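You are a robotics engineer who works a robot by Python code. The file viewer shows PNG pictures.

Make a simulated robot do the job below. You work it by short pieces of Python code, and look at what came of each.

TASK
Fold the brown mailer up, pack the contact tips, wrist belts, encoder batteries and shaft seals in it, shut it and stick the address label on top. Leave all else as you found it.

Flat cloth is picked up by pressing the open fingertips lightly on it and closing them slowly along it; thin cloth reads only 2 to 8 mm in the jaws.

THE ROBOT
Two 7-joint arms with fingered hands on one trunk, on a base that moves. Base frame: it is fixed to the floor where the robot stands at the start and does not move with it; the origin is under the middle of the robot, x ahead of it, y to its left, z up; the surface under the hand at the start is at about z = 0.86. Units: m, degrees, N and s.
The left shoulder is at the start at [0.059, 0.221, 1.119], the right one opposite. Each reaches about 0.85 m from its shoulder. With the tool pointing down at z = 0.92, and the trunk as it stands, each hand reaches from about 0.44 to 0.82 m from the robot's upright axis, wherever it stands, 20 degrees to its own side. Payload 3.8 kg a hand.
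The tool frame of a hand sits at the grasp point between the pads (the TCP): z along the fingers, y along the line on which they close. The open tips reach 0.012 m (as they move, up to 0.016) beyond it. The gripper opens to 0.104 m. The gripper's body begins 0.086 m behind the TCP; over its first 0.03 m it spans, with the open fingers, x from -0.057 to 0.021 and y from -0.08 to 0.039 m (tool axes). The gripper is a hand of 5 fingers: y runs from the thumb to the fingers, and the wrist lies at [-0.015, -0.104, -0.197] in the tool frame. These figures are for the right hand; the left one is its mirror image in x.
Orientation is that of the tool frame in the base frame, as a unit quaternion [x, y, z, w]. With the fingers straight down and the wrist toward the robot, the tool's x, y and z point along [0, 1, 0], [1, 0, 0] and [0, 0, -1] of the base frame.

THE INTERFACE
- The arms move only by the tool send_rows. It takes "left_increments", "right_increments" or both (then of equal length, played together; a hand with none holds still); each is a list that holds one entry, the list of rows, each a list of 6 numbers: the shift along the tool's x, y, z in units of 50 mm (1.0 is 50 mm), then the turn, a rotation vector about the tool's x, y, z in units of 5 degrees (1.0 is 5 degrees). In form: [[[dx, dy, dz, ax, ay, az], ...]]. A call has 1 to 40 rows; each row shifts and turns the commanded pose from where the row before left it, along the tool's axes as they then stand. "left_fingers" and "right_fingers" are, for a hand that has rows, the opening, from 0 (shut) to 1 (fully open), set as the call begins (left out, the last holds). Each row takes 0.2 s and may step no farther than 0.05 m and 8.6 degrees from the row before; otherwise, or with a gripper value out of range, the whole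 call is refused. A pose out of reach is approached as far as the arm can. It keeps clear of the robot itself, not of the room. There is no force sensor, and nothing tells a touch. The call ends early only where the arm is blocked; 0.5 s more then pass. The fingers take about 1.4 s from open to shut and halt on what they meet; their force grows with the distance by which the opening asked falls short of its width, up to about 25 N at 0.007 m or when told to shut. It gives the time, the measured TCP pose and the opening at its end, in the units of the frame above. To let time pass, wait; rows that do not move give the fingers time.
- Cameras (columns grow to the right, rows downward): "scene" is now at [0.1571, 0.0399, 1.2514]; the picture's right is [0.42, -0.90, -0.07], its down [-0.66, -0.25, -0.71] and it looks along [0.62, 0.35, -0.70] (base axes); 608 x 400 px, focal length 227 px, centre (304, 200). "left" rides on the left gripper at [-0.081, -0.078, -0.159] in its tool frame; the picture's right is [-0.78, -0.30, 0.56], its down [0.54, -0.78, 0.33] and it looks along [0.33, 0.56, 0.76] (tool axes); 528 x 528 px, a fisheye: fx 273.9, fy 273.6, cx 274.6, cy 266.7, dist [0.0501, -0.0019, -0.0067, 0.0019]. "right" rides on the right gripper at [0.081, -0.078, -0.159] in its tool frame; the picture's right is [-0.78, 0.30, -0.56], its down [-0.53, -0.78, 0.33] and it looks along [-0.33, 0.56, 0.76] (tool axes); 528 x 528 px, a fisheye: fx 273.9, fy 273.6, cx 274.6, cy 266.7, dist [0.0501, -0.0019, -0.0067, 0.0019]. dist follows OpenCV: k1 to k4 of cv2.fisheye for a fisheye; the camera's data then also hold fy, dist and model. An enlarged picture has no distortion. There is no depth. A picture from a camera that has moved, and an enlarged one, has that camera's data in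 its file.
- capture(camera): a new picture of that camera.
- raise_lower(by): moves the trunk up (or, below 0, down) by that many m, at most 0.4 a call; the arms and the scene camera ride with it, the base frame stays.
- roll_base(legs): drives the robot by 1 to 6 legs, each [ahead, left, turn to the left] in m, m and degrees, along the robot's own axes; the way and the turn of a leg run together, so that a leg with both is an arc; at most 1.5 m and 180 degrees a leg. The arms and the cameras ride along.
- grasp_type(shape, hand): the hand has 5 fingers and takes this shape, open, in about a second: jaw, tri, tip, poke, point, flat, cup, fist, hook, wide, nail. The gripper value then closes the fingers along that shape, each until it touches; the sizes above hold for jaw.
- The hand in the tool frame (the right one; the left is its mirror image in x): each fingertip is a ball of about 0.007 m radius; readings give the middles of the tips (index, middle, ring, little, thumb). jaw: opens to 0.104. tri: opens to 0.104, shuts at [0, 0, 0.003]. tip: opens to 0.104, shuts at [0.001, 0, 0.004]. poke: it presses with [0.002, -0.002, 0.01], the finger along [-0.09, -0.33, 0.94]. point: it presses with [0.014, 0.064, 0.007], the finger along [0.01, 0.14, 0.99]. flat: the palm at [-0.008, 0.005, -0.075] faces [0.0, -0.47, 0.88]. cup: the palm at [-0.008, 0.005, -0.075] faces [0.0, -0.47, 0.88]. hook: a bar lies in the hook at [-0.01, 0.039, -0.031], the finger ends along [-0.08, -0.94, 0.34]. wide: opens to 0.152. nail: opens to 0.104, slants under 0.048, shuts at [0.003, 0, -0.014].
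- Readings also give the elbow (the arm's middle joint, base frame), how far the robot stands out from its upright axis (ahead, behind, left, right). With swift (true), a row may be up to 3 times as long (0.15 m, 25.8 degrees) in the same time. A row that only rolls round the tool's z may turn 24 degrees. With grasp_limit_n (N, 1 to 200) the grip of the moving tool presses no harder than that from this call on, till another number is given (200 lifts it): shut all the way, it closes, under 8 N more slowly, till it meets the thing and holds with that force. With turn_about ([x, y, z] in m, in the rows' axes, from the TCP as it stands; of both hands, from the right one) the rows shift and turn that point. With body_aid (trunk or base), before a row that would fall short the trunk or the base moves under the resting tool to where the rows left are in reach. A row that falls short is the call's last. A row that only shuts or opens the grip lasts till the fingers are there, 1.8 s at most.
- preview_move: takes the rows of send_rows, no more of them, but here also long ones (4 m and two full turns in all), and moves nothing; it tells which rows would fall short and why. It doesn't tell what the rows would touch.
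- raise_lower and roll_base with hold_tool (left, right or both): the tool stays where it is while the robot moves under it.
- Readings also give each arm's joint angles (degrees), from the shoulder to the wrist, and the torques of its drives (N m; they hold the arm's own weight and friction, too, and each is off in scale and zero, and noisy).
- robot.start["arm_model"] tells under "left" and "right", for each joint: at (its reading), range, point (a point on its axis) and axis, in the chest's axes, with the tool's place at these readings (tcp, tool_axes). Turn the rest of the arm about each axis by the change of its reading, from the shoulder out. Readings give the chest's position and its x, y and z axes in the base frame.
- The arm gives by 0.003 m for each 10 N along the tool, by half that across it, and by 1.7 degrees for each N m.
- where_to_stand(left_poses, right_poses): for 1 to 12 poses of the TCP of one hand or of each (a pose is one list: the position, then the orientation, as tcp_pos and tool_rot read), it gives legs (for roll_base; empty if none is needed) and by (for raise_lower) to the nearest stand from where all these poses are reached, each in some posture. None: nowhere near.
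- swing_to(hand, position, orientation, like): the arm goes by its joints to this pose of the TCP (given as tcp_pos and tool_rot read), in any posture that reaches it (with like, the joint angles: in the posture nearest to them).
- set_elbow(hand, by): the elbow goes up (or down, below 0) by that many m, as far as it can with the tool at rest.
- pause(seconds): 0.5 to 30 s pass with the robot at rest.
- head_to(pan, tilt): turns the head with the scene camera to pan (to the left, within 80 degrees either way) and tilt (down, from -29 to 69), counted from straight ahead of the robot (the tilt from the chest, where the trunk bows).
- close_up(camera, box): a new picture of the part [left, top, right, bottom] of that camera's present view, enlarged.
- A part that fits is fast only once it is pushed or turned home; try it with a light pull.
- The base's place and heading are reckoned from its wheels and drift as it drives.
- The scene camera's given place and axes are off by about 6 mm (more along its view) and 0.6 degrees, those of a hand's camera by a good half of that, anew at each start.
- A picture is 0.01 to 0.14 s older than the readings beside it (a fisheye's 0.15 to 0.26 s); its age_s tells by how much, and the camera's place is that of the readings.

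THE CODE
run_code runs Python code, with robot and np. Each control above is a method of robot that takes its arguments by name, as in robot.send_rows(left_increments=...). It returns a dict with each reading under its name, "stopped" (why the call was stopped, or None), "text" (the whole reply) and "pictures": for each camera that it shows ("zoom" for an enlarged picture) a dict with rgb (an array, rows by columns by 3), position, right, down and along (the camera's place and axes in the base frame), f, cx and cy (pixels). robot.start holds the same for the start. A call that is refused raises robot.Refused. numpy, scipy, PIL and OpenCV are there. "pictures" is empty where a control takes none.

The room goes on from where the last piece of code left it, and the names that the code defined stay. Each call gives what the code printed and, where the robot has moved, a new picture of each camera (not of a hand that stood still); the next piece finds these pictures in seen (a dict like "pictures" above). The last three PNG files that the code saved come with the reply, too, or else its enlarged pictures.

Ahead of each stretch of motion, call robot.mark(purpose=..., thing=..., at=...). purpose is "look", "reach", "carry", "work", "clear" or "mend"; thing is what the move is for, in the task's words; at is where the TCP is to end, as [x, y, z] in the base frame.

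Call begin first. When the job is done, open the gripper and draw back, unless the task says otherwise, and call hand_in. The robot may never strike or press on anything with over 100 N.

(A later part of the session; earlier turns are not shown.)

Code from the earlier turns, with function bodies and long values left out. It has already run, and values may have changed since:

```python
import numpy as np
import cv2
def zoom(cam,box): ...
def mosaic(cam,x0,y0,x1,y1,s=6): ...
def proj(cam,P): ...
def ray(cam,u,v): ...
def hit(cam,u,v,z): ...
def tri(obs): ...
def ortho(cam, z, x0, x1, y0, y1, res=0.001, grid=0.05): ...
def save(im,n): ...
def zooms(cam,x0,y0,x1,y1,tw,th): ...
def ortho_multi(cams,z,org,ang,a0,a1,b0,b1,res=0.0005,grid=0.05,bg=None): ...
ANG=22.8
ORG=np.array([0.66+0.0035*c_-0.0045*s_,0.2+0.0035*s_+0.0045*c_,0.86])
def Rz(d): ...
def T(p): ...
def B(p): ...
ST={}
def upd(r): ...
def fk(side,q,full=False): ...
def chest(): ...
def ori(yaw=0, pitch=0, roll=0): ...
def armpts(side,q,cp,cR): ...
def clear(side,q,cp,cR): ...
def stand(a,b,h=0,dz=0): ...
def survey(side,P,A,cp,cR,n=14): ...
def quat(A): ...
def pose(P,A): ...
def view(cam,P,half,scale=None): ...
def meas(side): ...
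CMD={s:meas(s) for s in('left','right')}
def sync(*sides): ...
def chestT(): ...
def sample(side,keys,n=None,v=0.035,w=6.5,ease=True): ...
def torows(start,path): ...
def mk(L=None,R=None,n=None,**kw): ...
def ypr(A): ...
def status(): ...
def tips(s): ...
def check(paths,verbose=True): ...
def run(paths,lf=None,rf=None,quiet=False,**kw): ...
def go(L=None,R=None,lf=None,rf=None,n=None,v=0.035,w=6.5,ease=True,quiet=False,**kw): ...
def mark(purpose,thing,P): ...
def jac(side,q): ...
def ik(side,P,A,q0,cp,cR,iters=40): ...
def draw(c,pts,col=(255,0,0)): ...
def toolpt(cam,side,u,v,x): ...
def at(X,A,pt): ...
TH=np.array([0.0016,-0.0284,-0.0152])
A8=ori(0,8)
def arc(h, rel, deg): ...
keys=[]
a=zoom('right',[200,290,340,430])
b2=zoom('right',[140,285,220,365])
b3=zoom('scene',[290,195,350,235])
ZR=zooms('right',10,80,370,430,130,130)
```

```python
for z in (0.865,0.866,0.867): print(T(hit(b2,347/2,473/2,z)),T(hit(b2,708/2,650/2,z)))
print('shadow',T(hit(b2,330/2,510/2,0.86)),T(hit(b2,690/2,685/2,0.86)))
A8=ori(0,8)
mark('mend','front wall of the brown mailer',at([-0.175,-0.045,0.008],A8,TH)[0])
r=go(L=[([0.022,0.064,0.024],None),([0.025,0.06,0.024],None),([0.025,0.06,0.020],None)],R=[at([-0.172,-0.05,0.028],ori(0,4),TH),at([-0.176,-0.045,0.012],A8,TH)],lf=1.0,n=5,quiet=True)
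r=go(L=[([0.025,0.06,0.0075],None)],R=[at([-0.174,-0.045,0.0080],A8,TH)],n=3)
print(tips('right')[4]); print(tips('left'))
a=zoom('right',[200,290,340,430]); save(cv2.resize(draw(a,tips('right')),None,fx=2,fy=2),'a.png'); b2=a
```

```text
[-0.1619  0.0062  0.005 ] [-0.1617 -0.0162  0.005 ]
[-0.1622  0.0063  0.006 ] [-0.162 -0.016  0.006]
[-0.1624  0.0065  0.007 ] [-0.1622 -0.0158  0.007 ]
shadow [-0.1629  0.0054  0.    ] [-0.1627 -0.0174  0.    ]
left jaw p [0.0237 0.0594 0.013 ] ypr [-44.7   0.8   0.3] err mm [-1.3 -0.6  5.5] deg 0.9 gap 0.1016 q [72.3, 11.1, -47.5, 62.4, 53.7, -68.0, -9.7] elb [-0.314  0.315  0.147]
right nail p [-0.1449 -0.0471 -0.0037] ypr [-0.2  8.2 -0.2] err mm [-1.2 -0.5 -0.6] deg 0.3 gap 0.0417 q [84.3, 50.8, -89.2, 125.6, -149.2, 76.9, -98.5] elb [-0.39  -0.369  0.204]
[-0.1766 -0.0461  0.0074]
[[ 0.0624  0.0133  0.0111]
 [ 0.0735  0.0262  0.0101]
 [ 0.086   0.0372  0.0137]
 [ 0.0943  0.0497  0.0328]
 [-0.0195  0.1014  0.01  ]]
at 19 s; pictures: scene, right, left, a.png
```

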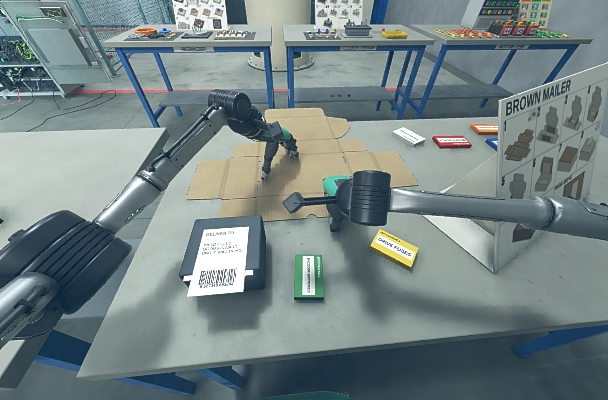

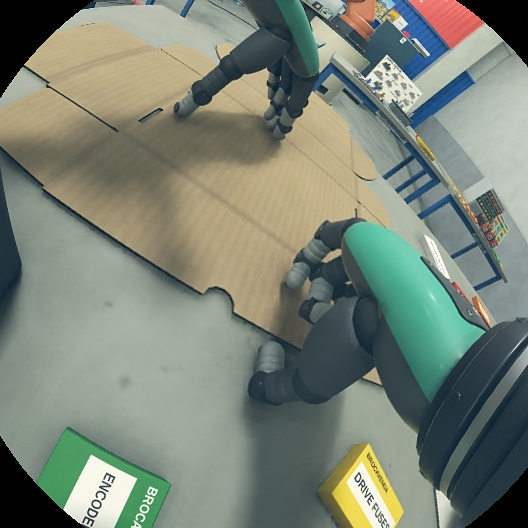

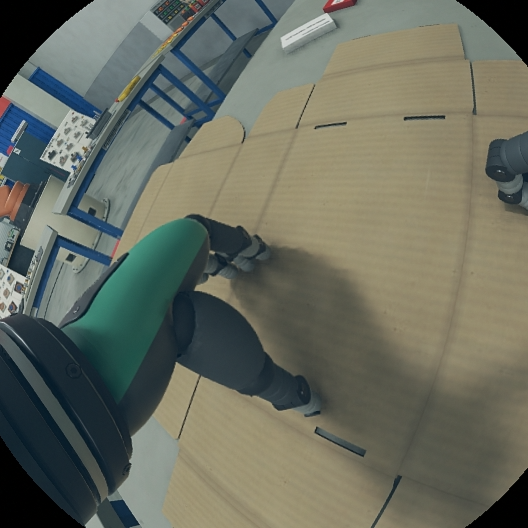

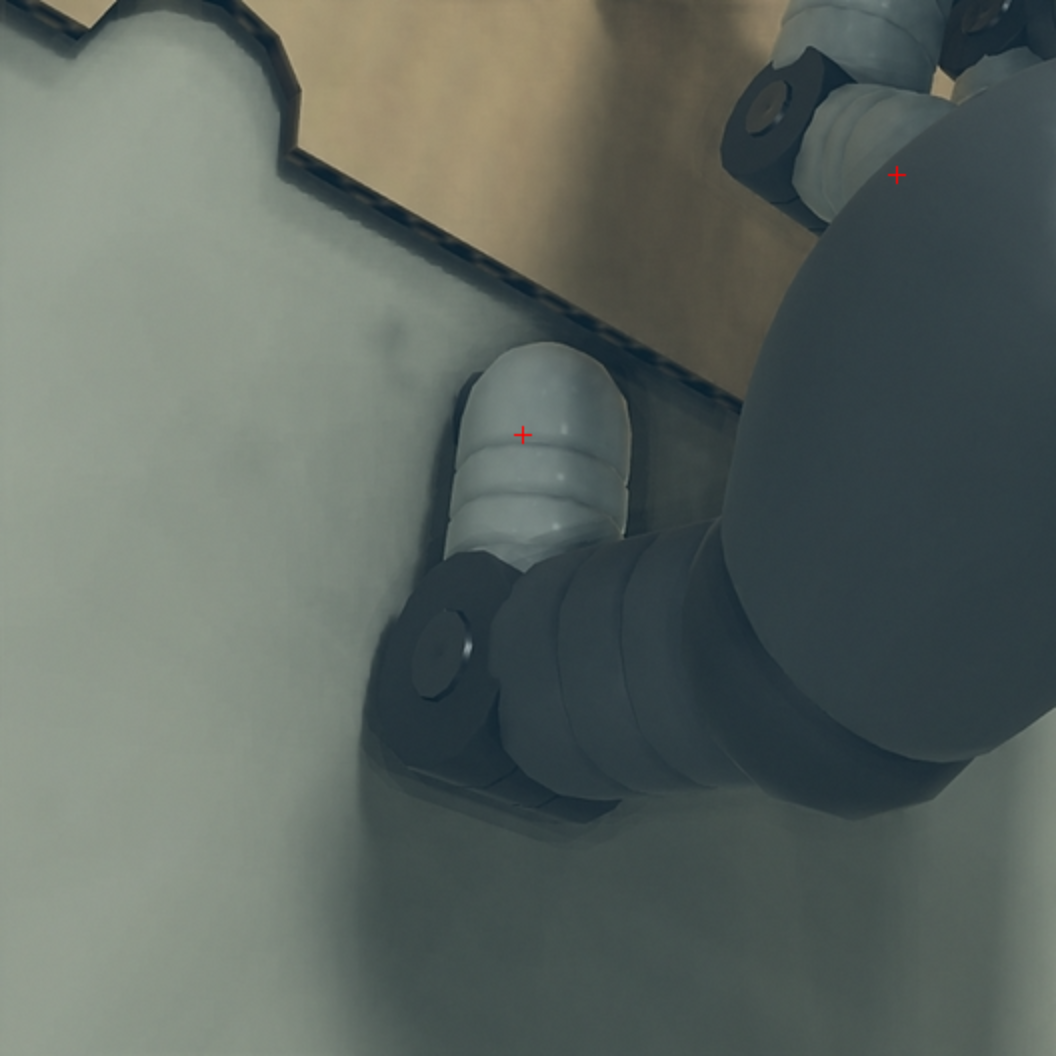

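```python
keys=[at([-0.1645,-0.045,0.0078],A8,TH)]
mark('work','front wall of the brown mailer',[-0.13,-0.047,0.025])
r=go(R=keys,n=3,quiet=True)
keys=[]
for th in (5,10,15,20):
    a_,z_=arc((-0.082,0.0015),(-0.0825,0.0063),th); keys.append(at([a_,-0.045,z_],A8,TH))
r=go(R=keys,n=5)
print(tips('right')[4]); print(ST['right_fingertips'][4])
a=zoom('right',[200,290,340,430]); save(cv2.resize(draw(a,tips('right')),None,fx=2,fy=2),'a.png')
```

```text
left jaw p [0.0237 0.0586 0.0133] ypr [-44.7   1.    0.2] err mm [-1.3 -1.4  5.8] deg 1.0 gap 0.1019 q [72.2, 11.2, -47.4, 62.7, 53.5, -67.8, -9.5] elb [-0.314  0.318  0.142]
right nail p [-0.1281 -0.0476  0.024 ] ypr [-0.2  8.3 -0.1] err mm [-1.  -1.  -0.5] deg 0.4 gap 0.0417 q [87.1, 49.9, -86.6, 123.5, -144.5, 77.5, -101.6] elb [-0.383 -0.366  0.213]
[-0.1598 -0.0466  0.035 ]
[0.0009, -0.0298, -0.0155]
at 22 s; pictures: scene, right, a.png
```

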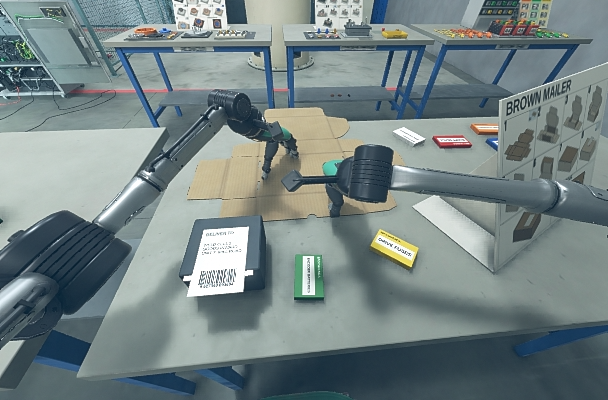

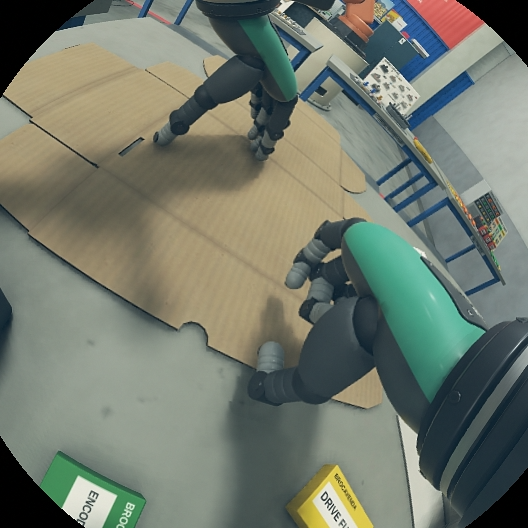

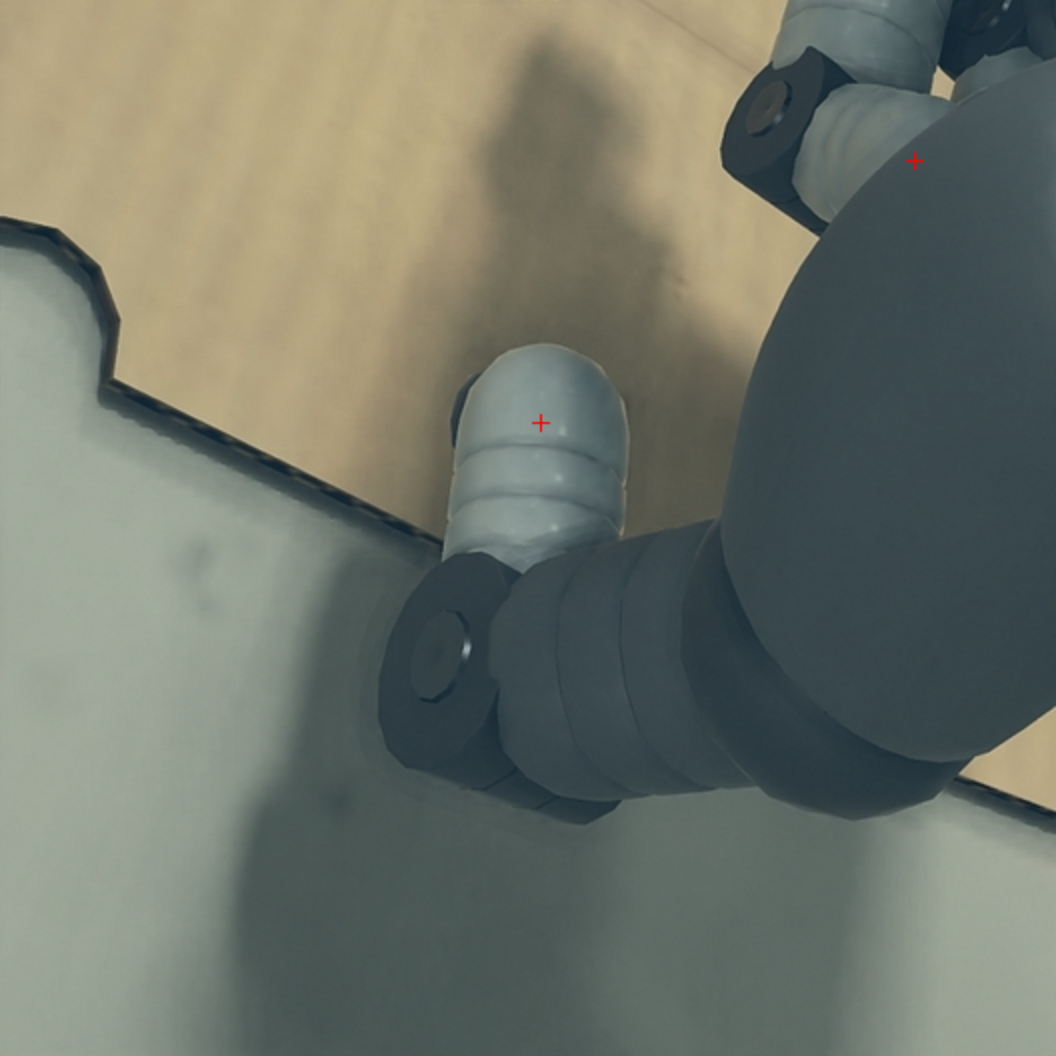

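```python
print('before',T(hit(b2,92/2,28/2,0.866)),T(hit(b2,295/2,147/2,0.866)),T(hit(b2,740/2,402/2,0.866)))
print('after',T(hit(a,112/2,379/2,0.866)),T(hit(a,440/2,540/2,0.866)),T(hit(a,1050/2,812/2,0.866)))
ZR=zooms('right',10,80,370,430,130,130)
save(ortho_multi(ZR,0.863,ORG,ANG,-0.2,0.15,-0.25,0.25,res=0.0004),'c.png')
b3=zoom('scene',[290,195,350,235]); save(cv2.resize(b3['rgb'],None,fx=2,fy=2),'b.png')
```

```text
before [-0.1615  0.006   0.006 ] [-0.1616 -0.0158  0.006 ] [-0.1615 -0.0713  0.006 ]
after [-0.1622 -0.0161  0.006 ] [-0.1619 -0.0555  0.006 ] [-0.1581 -0.1483  0.006 ]
at 22 s; pictures: c.png, b.png
```

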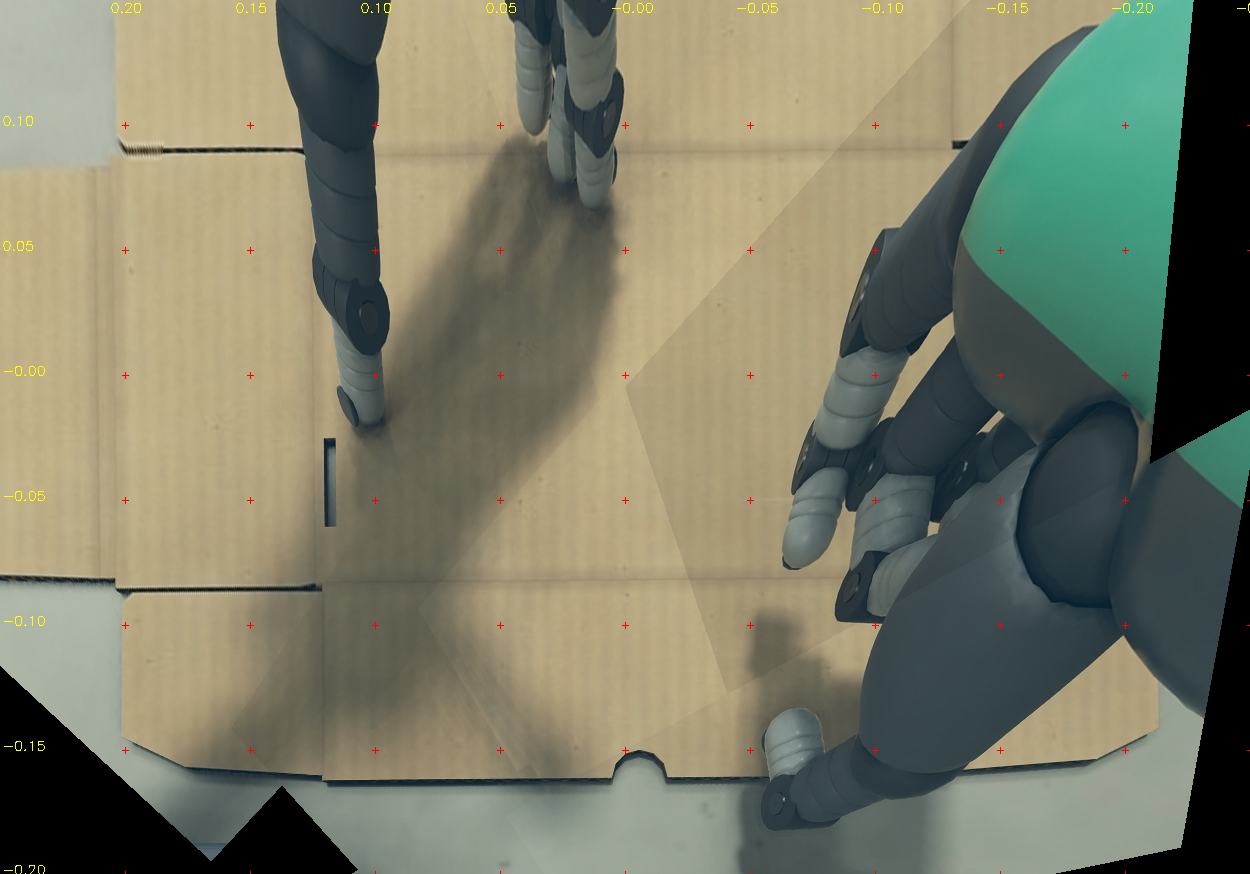

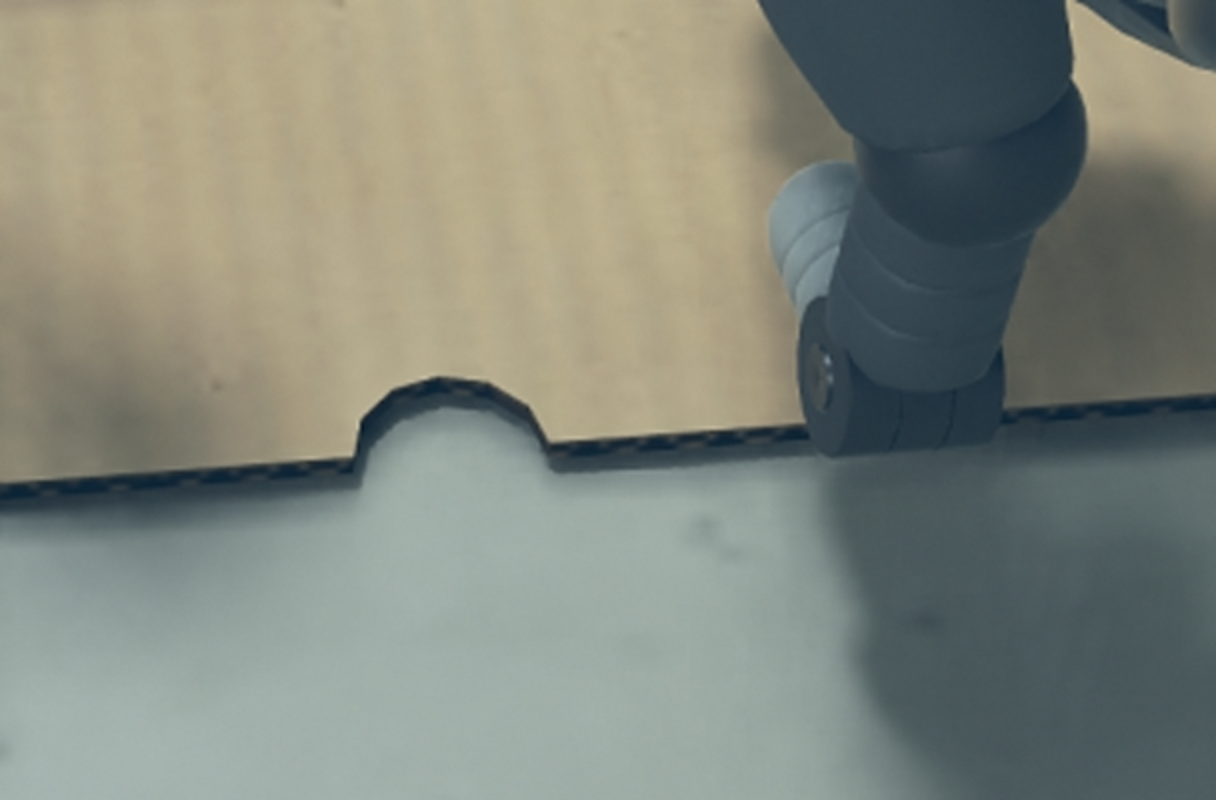

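```python
mark('mend','front wall of the brown mailer',[-0.13,-0.04,0.01])
r=go(L=[([0.025,0.06,0.0055],None)],R=[at([-0.173,-0.042,0.024],A8,TH),at([-0.174,-0.038,0.010],A8,TH),at([-0.169,-0.038,0.0078],A8,TH),at([-0.160,-0.038,0.0078],A8,TH)],n=8)
print(tips('right')[4]); print(ST['right_fingertips'][4])
a0=zoom('right',[200,290,340,430])
keys=[]
for th in (5,10):
    a_,z_=arc((-0.082,0.0015),(-0.078,0.0063),th); keys.append(at([a_,-0.038,z_],A8,TH))
r=go(R=keys,n=4)
print(tips('right')[4]); print(ST['right_fingertips'][4])
a=zoom('right',[200,290,340,430]); save(cv2.resize(np.hstack([a0['rgb'],a['rgb']]),None,fx=1.6,fy=1.6),'a.png')
```

```text
left jaw p [0.0239 0.0592 0.0143] ypr [-44.8   1.    0.3] err mm [-1.1 -0.8  8.8] deg 1.1 gap 0.0955 q [72.1, 11.2, -47.4, 62.4, 53.6, -67.5, -9.8] elb [-0.316  0.314  0.142]
right nail p [-0.1334 -0.0399 -0.0025] ypr [-0.2  8.2 -0.2] err mm [-3.7 -0.3  0.8] deg 0.3 gap 0.0422 q [84.4, 48.2, -88.6, 122.4, -148.5, 76.6, -99.4] elb [-0.381 -0.361  0.203]
[-0.1653 -0.039   0.0081]
[0.0008, -0.03, -0.0151]
left jaw p [0.0261 0.0576 0.0126] ypr [-44.7   1.2   0.2] err mm [ 1.1 -2.4  7.1] deg 1.3 gap 0.0964 q [72.1, 11.2, -47.4, 62.6, 53.5, -67.5, -9.7] elb [-0.316  0.314  0.142]
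right nail p [-0.1272 -0.0396  0.0092] ypr [-0.2  8.2 -0.2] err mm [ 0.2  0.  -0.9] deg 0.3 gap 0.042 q [85.7, 48.1, -87.6, 122.3, -146.6, 77.2, -100.5] elb [-0.377 -0.36   0.207]
[-0.1565 -0.0382  0.0209]
[0.0013, -0.0273, -0.0158]
at 26 s; pictures: scene, right, left, a.png
```

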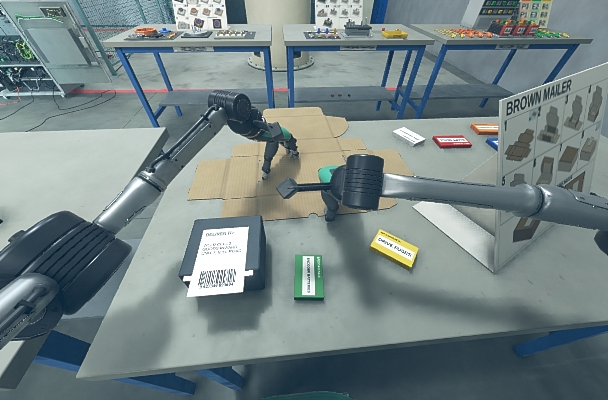

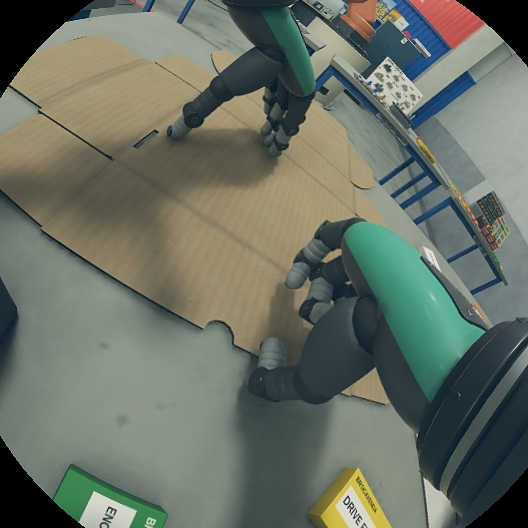

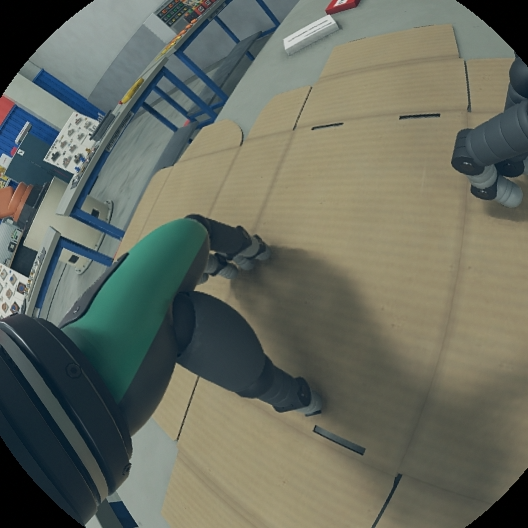

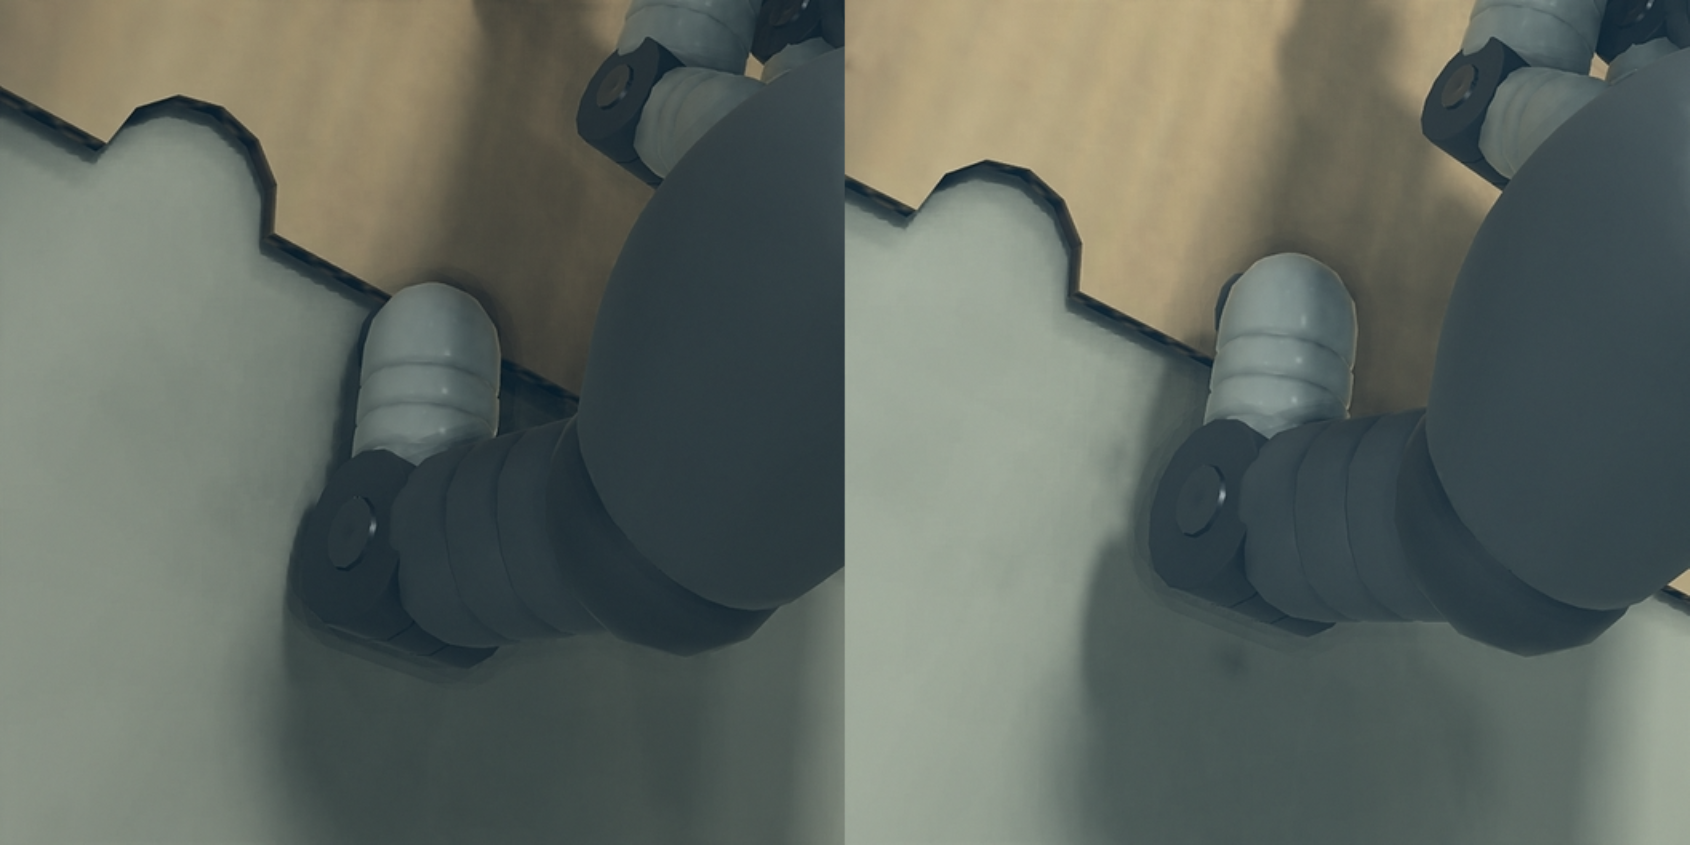

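```python
s1=zoom('scene',[310,195,352,225]); r1=zoom('right',[235,325,315,410])
save(cv2.resize(s1['rgb'],None,fx=2,fy=2,interpolation=cv2.INTER_CUBIC),'a.png'); save(cv2.resize(r1['rgb'],None,fx=2,fy=2,interpolation=cv2.INTER_CUBIC),'b.png')
save(cv2.resize(a0['rgb'][120:300,150:350],None,fx=6,fy=6,interpolation=cv2.INTER_CUBIC),'c.png')
```

```text
at 28 s; pictures: a.png, b.png, c.png
```

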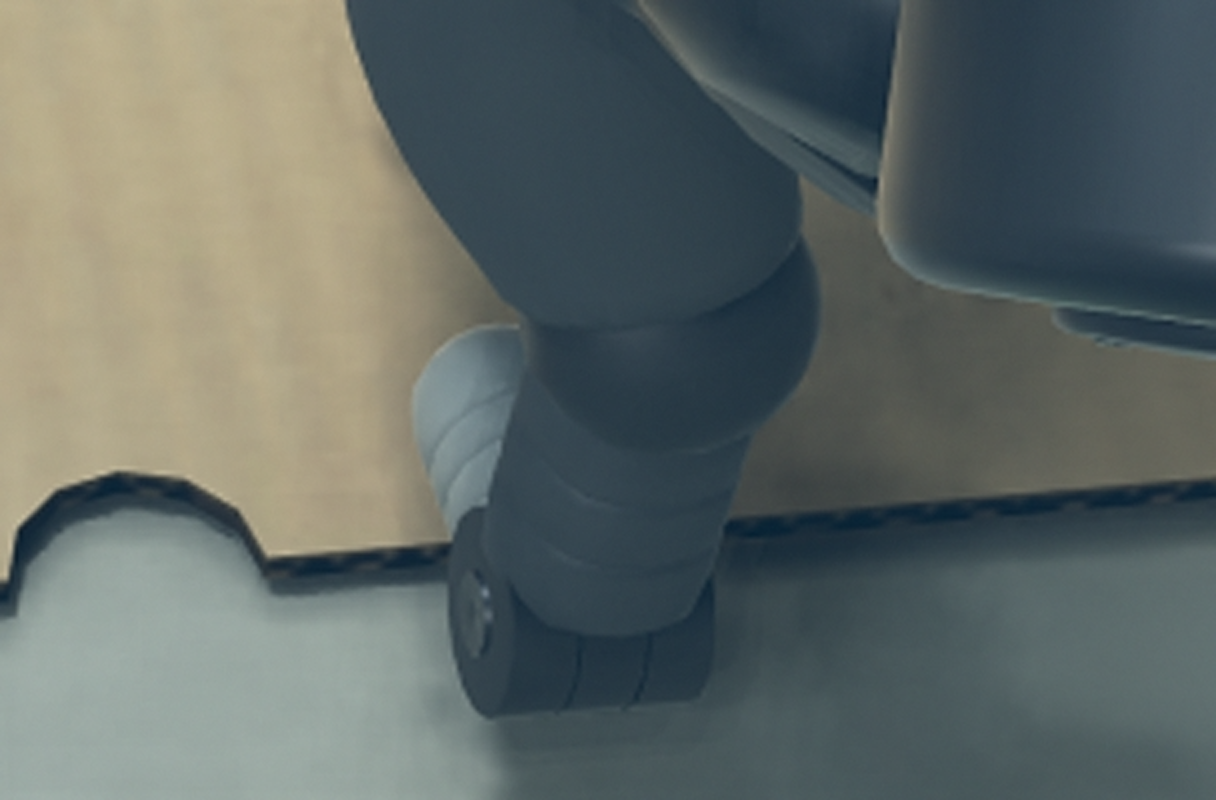

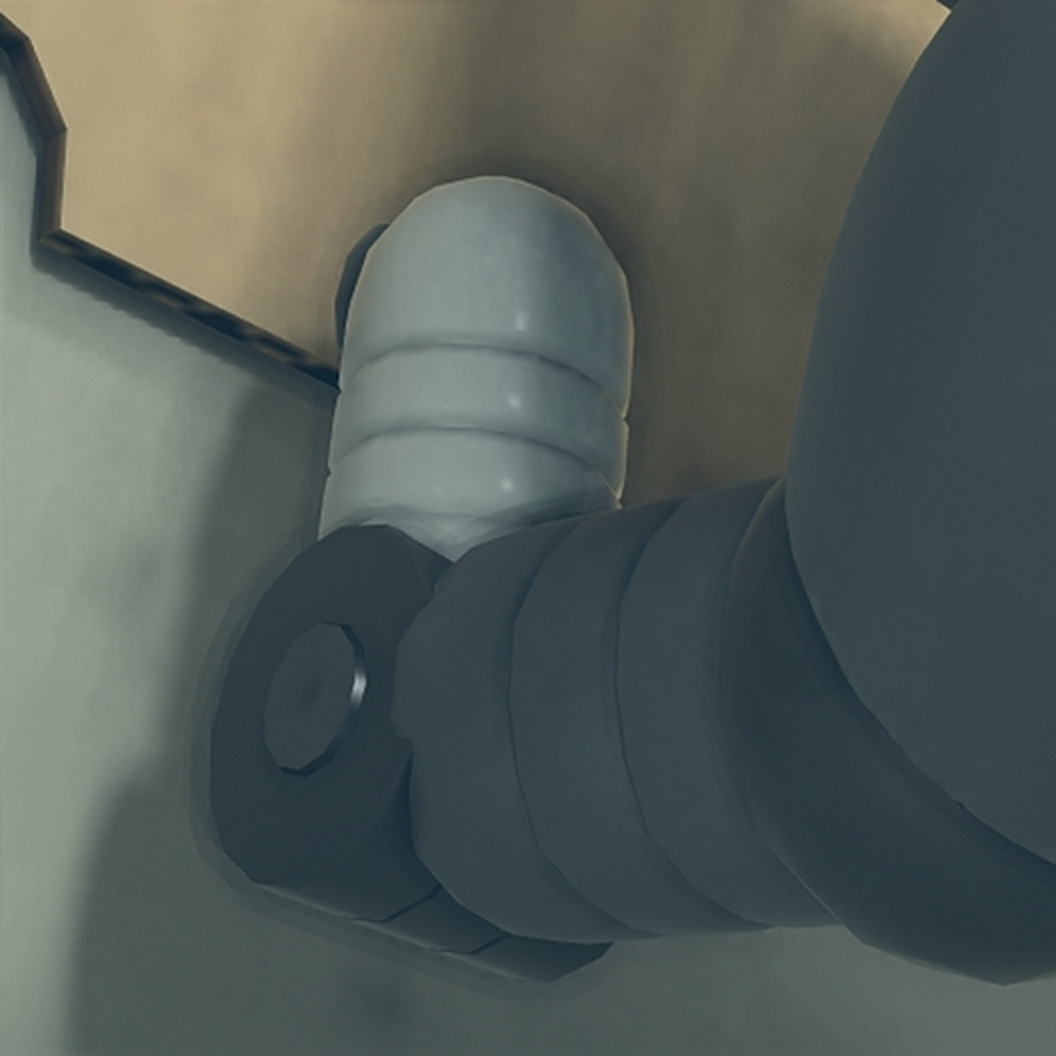

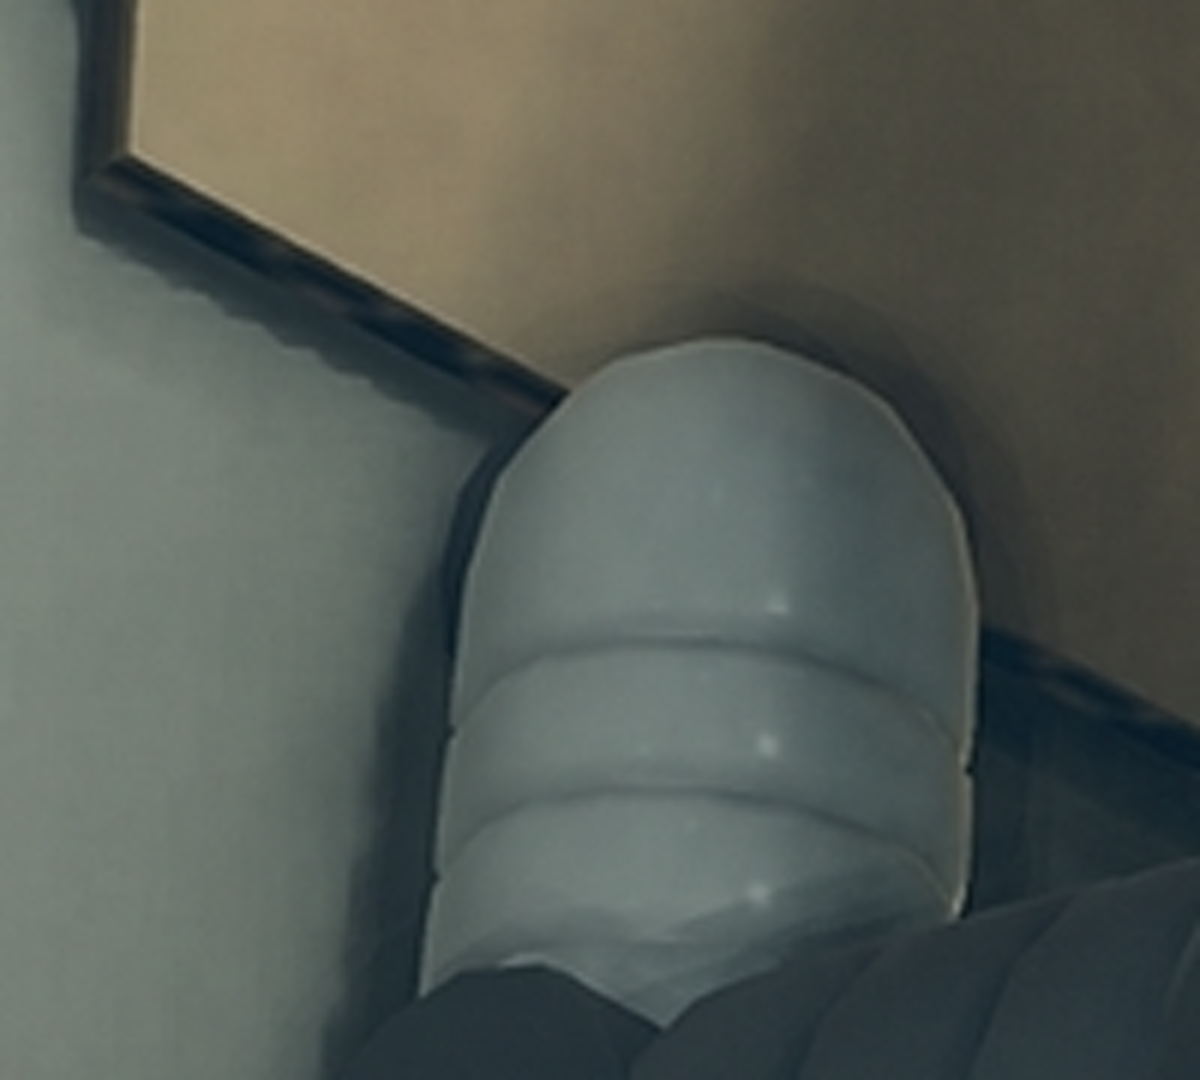

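```python
# shift scene camera so the ball centre agrees
p,A=meas('right'); ball=B(p+A@np.array([0.0013,-0.0273,-0.0158]))
def shifted(cam,u,v,X):
    c=dict(cam); d=ray(cam,u,v); e=(X-cam['position']); c['position']=cam['position']+(e-d*(e@d)); print('shift',e-d*(e@d)); return c
s1c=shifted(s1,250,206,ball); r1c=shifted(r1,245,161,ball)
for nm,(a_,b_) in {'IP':((473,612),(312,697)),'notch top':((268,558),(60,229)),'notch bottom':((270,577),(38,241)),'shadow':((272,594),(32,265))}.items():
    X,e=tri([(s1c,a_[0]/2,a_[1]/2),(r1c,b_[0]/2,b_[1]/2)]); print(nm,T(X),'tool',A.T@(T(X)-p),e)
print(T(ball))
```

```text
shift [ 0.0029 -0.0027  0.0023]
shift [0.002  0.0021 0.0007]
IP [-0.1797 -0.0317  0.0237] tool [ 0.0077 -0.0499 -0.0219] [0.0003 0.0003]
notch top [-0.1539 -0.0204  0.0008] tool [ 0.0191 -0.0276  0.0045] [0.0003 0.0003]
notch bottom [-0.1538 -0.0206 -0.002 ] tool [ 0.0189 -0.0279  0.0073] [0.0004 0.0004]
shadow [-0.1552 -0.0208 -0.0023] tool [ 0.0188 -0.0294  0.0073] [0.0003 0.0003]
[-0.1565 -0.0382  0.0209]
at 28 s; pictures: none, as the robot has not moved
```

```python
z1=zoom('scene',[180,170,270,229]); z2=zoom('scene',[340,165,430,224]); z3=zoom('scene',[230,105,360,165])
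save(cv2.resize(z1['rgb'],None,fx=2,fy=2,interpolation=cv2.INTER_CUBIC),'a.png'); save(cv2.resize(z2['rgb'],None,fx=2,fy=2,interpolation=cv2.INTER_CUBIC),'b.png')
z3=zoom('right',[10,170,130,290]); save(cv2.resize(z3['rgb'],None,fx=2,fy=2,interpolation=cv2.INTER_CUBIC),'c.png')
```

```text
at 32 s; pictures: a.png, b.png, c.png
```

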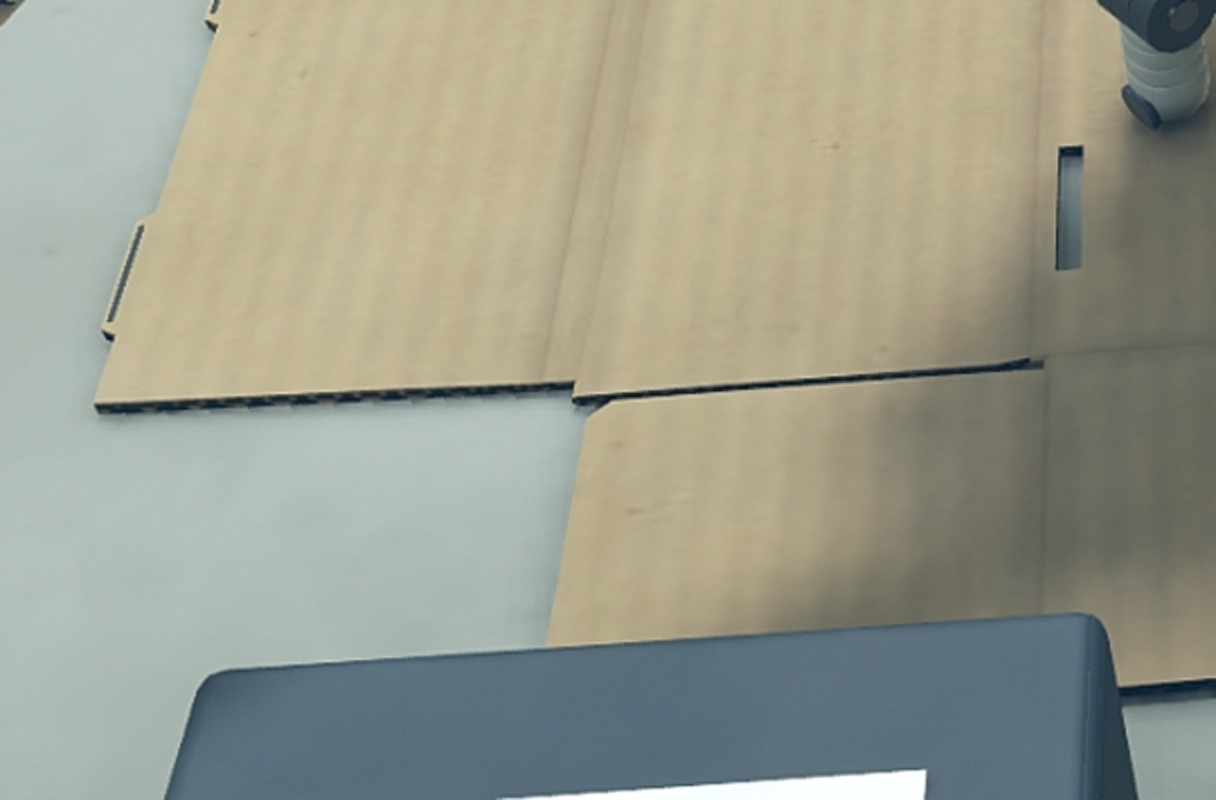

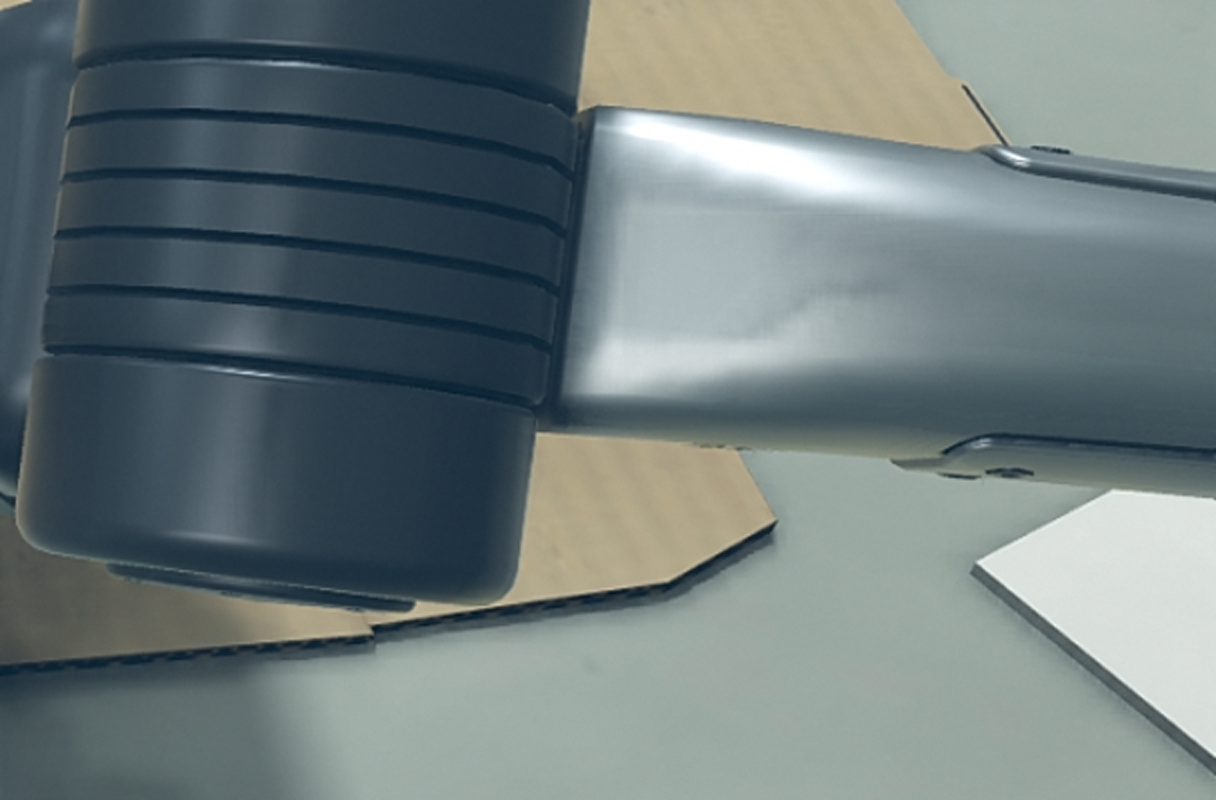

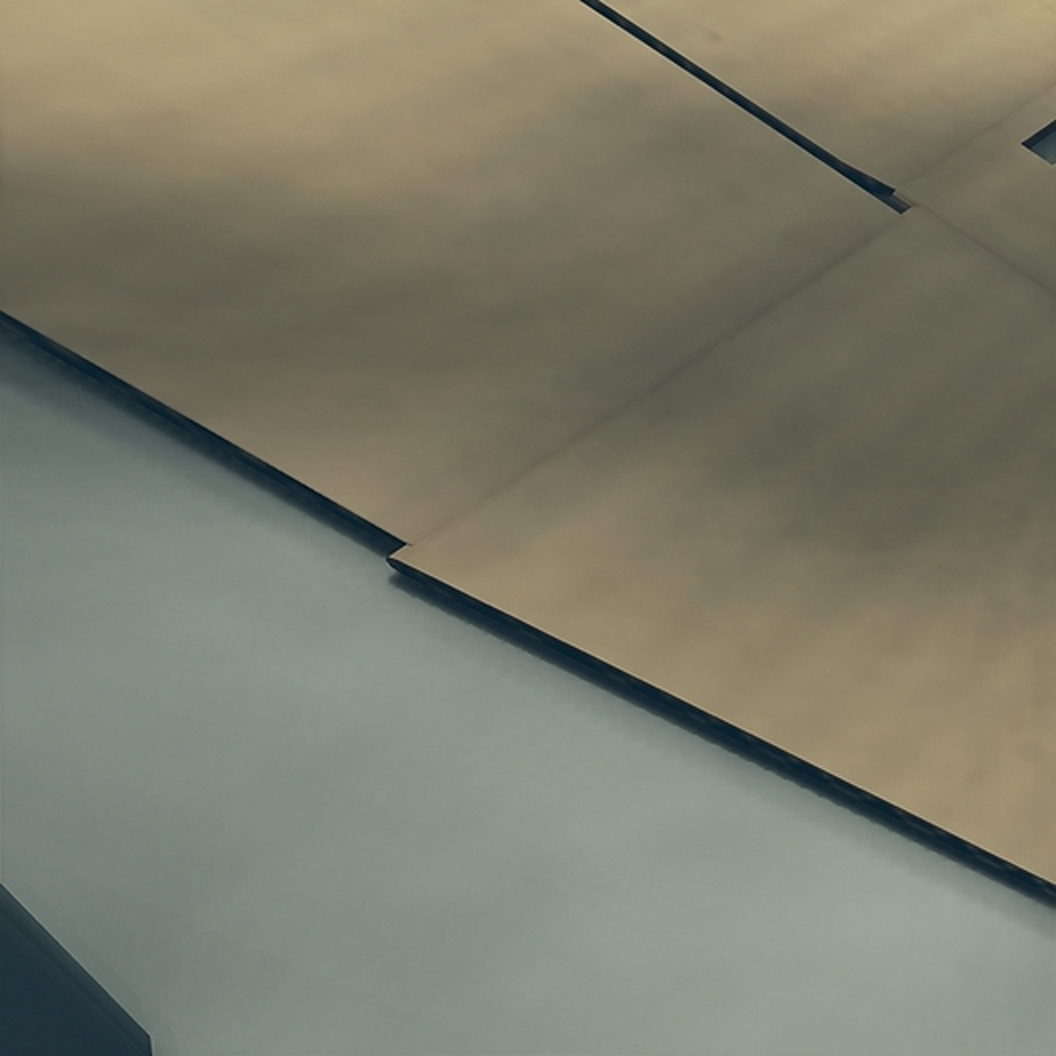

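```python
mark('mend','front wall of the brown mailer',[-0.13,-0.04,0.01])
A6=ori(0,6)
r=go(R=[at([-0.170,-0.038,0.018],A8,TH),at([-0.172,-0.038,0.010],A6,TH),at([-0.168,-0.038,0.0085],A6,TH),at([-0.1595,-0.038,0.0085],A6,TH)],n=6)
ims=[]; 
def snap():
    z=zoom('right',[215,305,305,395]); s=zoom('scene',[305,198,350,228]); 
    ims.append(np.vstack([z['rgb'],cv2.resize(s['rgb'],(528,347))])); return z
snap()
for dz in (0.002,0.004,0.0065):
    r=go(R=[at([-0.1595,-0.038,0.0085+dz],A6,TH)],n=1,quiet=True); p,A=meas('right'); print(dz,np.round((p-CMD['right'][0])*1000,1),ST['right_fingertips'][4]); snap()
save(np.hstack(ims),'a.png')
```

```text
left jaw p [0.0262 0.0571 0.0131] ypr [-44.7   1.3   0.3] err mm [ 1.2 -2.9  7.6] deg 1.4 gap 0.0916 q [72.1, 11.1, -47.4, 62.5, 53.5, -67.3, -9.7] elb [-0.316  0.316  0.141]
right nail p [-0.1305 -0.0407 -0.004 ] ypr [-0.2  6.   0. ] err mm [-0.9 -1.1 -0.4] deg 0.2 gap 0.042 q [85.7, 48.0, -89.0, 121.2, -145.3, 76.0, -100.4] elb [-0.377 -0.36   0.207]
0.002 [-0.8 -0.6  0.9] [0.0016, -0.0296, -0.0146]
0.004 [-1.8 -1.1 -0.1] [0.001, -0.0296, -0.0154]
0.0065 [-0.8 -0.9  1.2] [0.0021, -0.0276, -0.0161]
at 36 s; pictures: scene, right
```

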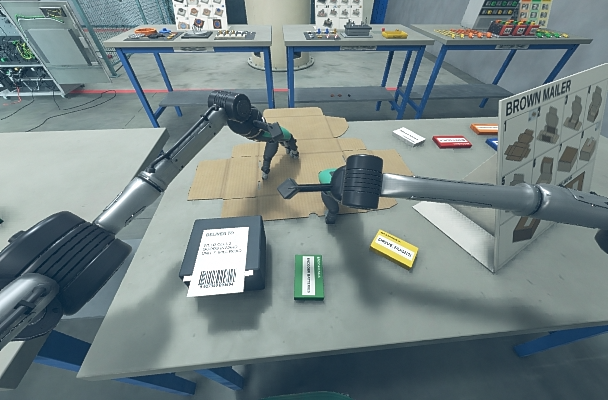

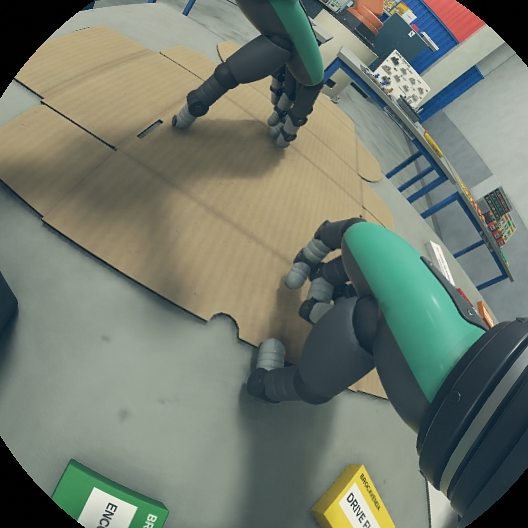

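```python
save(np.hstack(ims),'steps.png')
```

```text
at 36 s; pictures: none, as the robot has not moved
```

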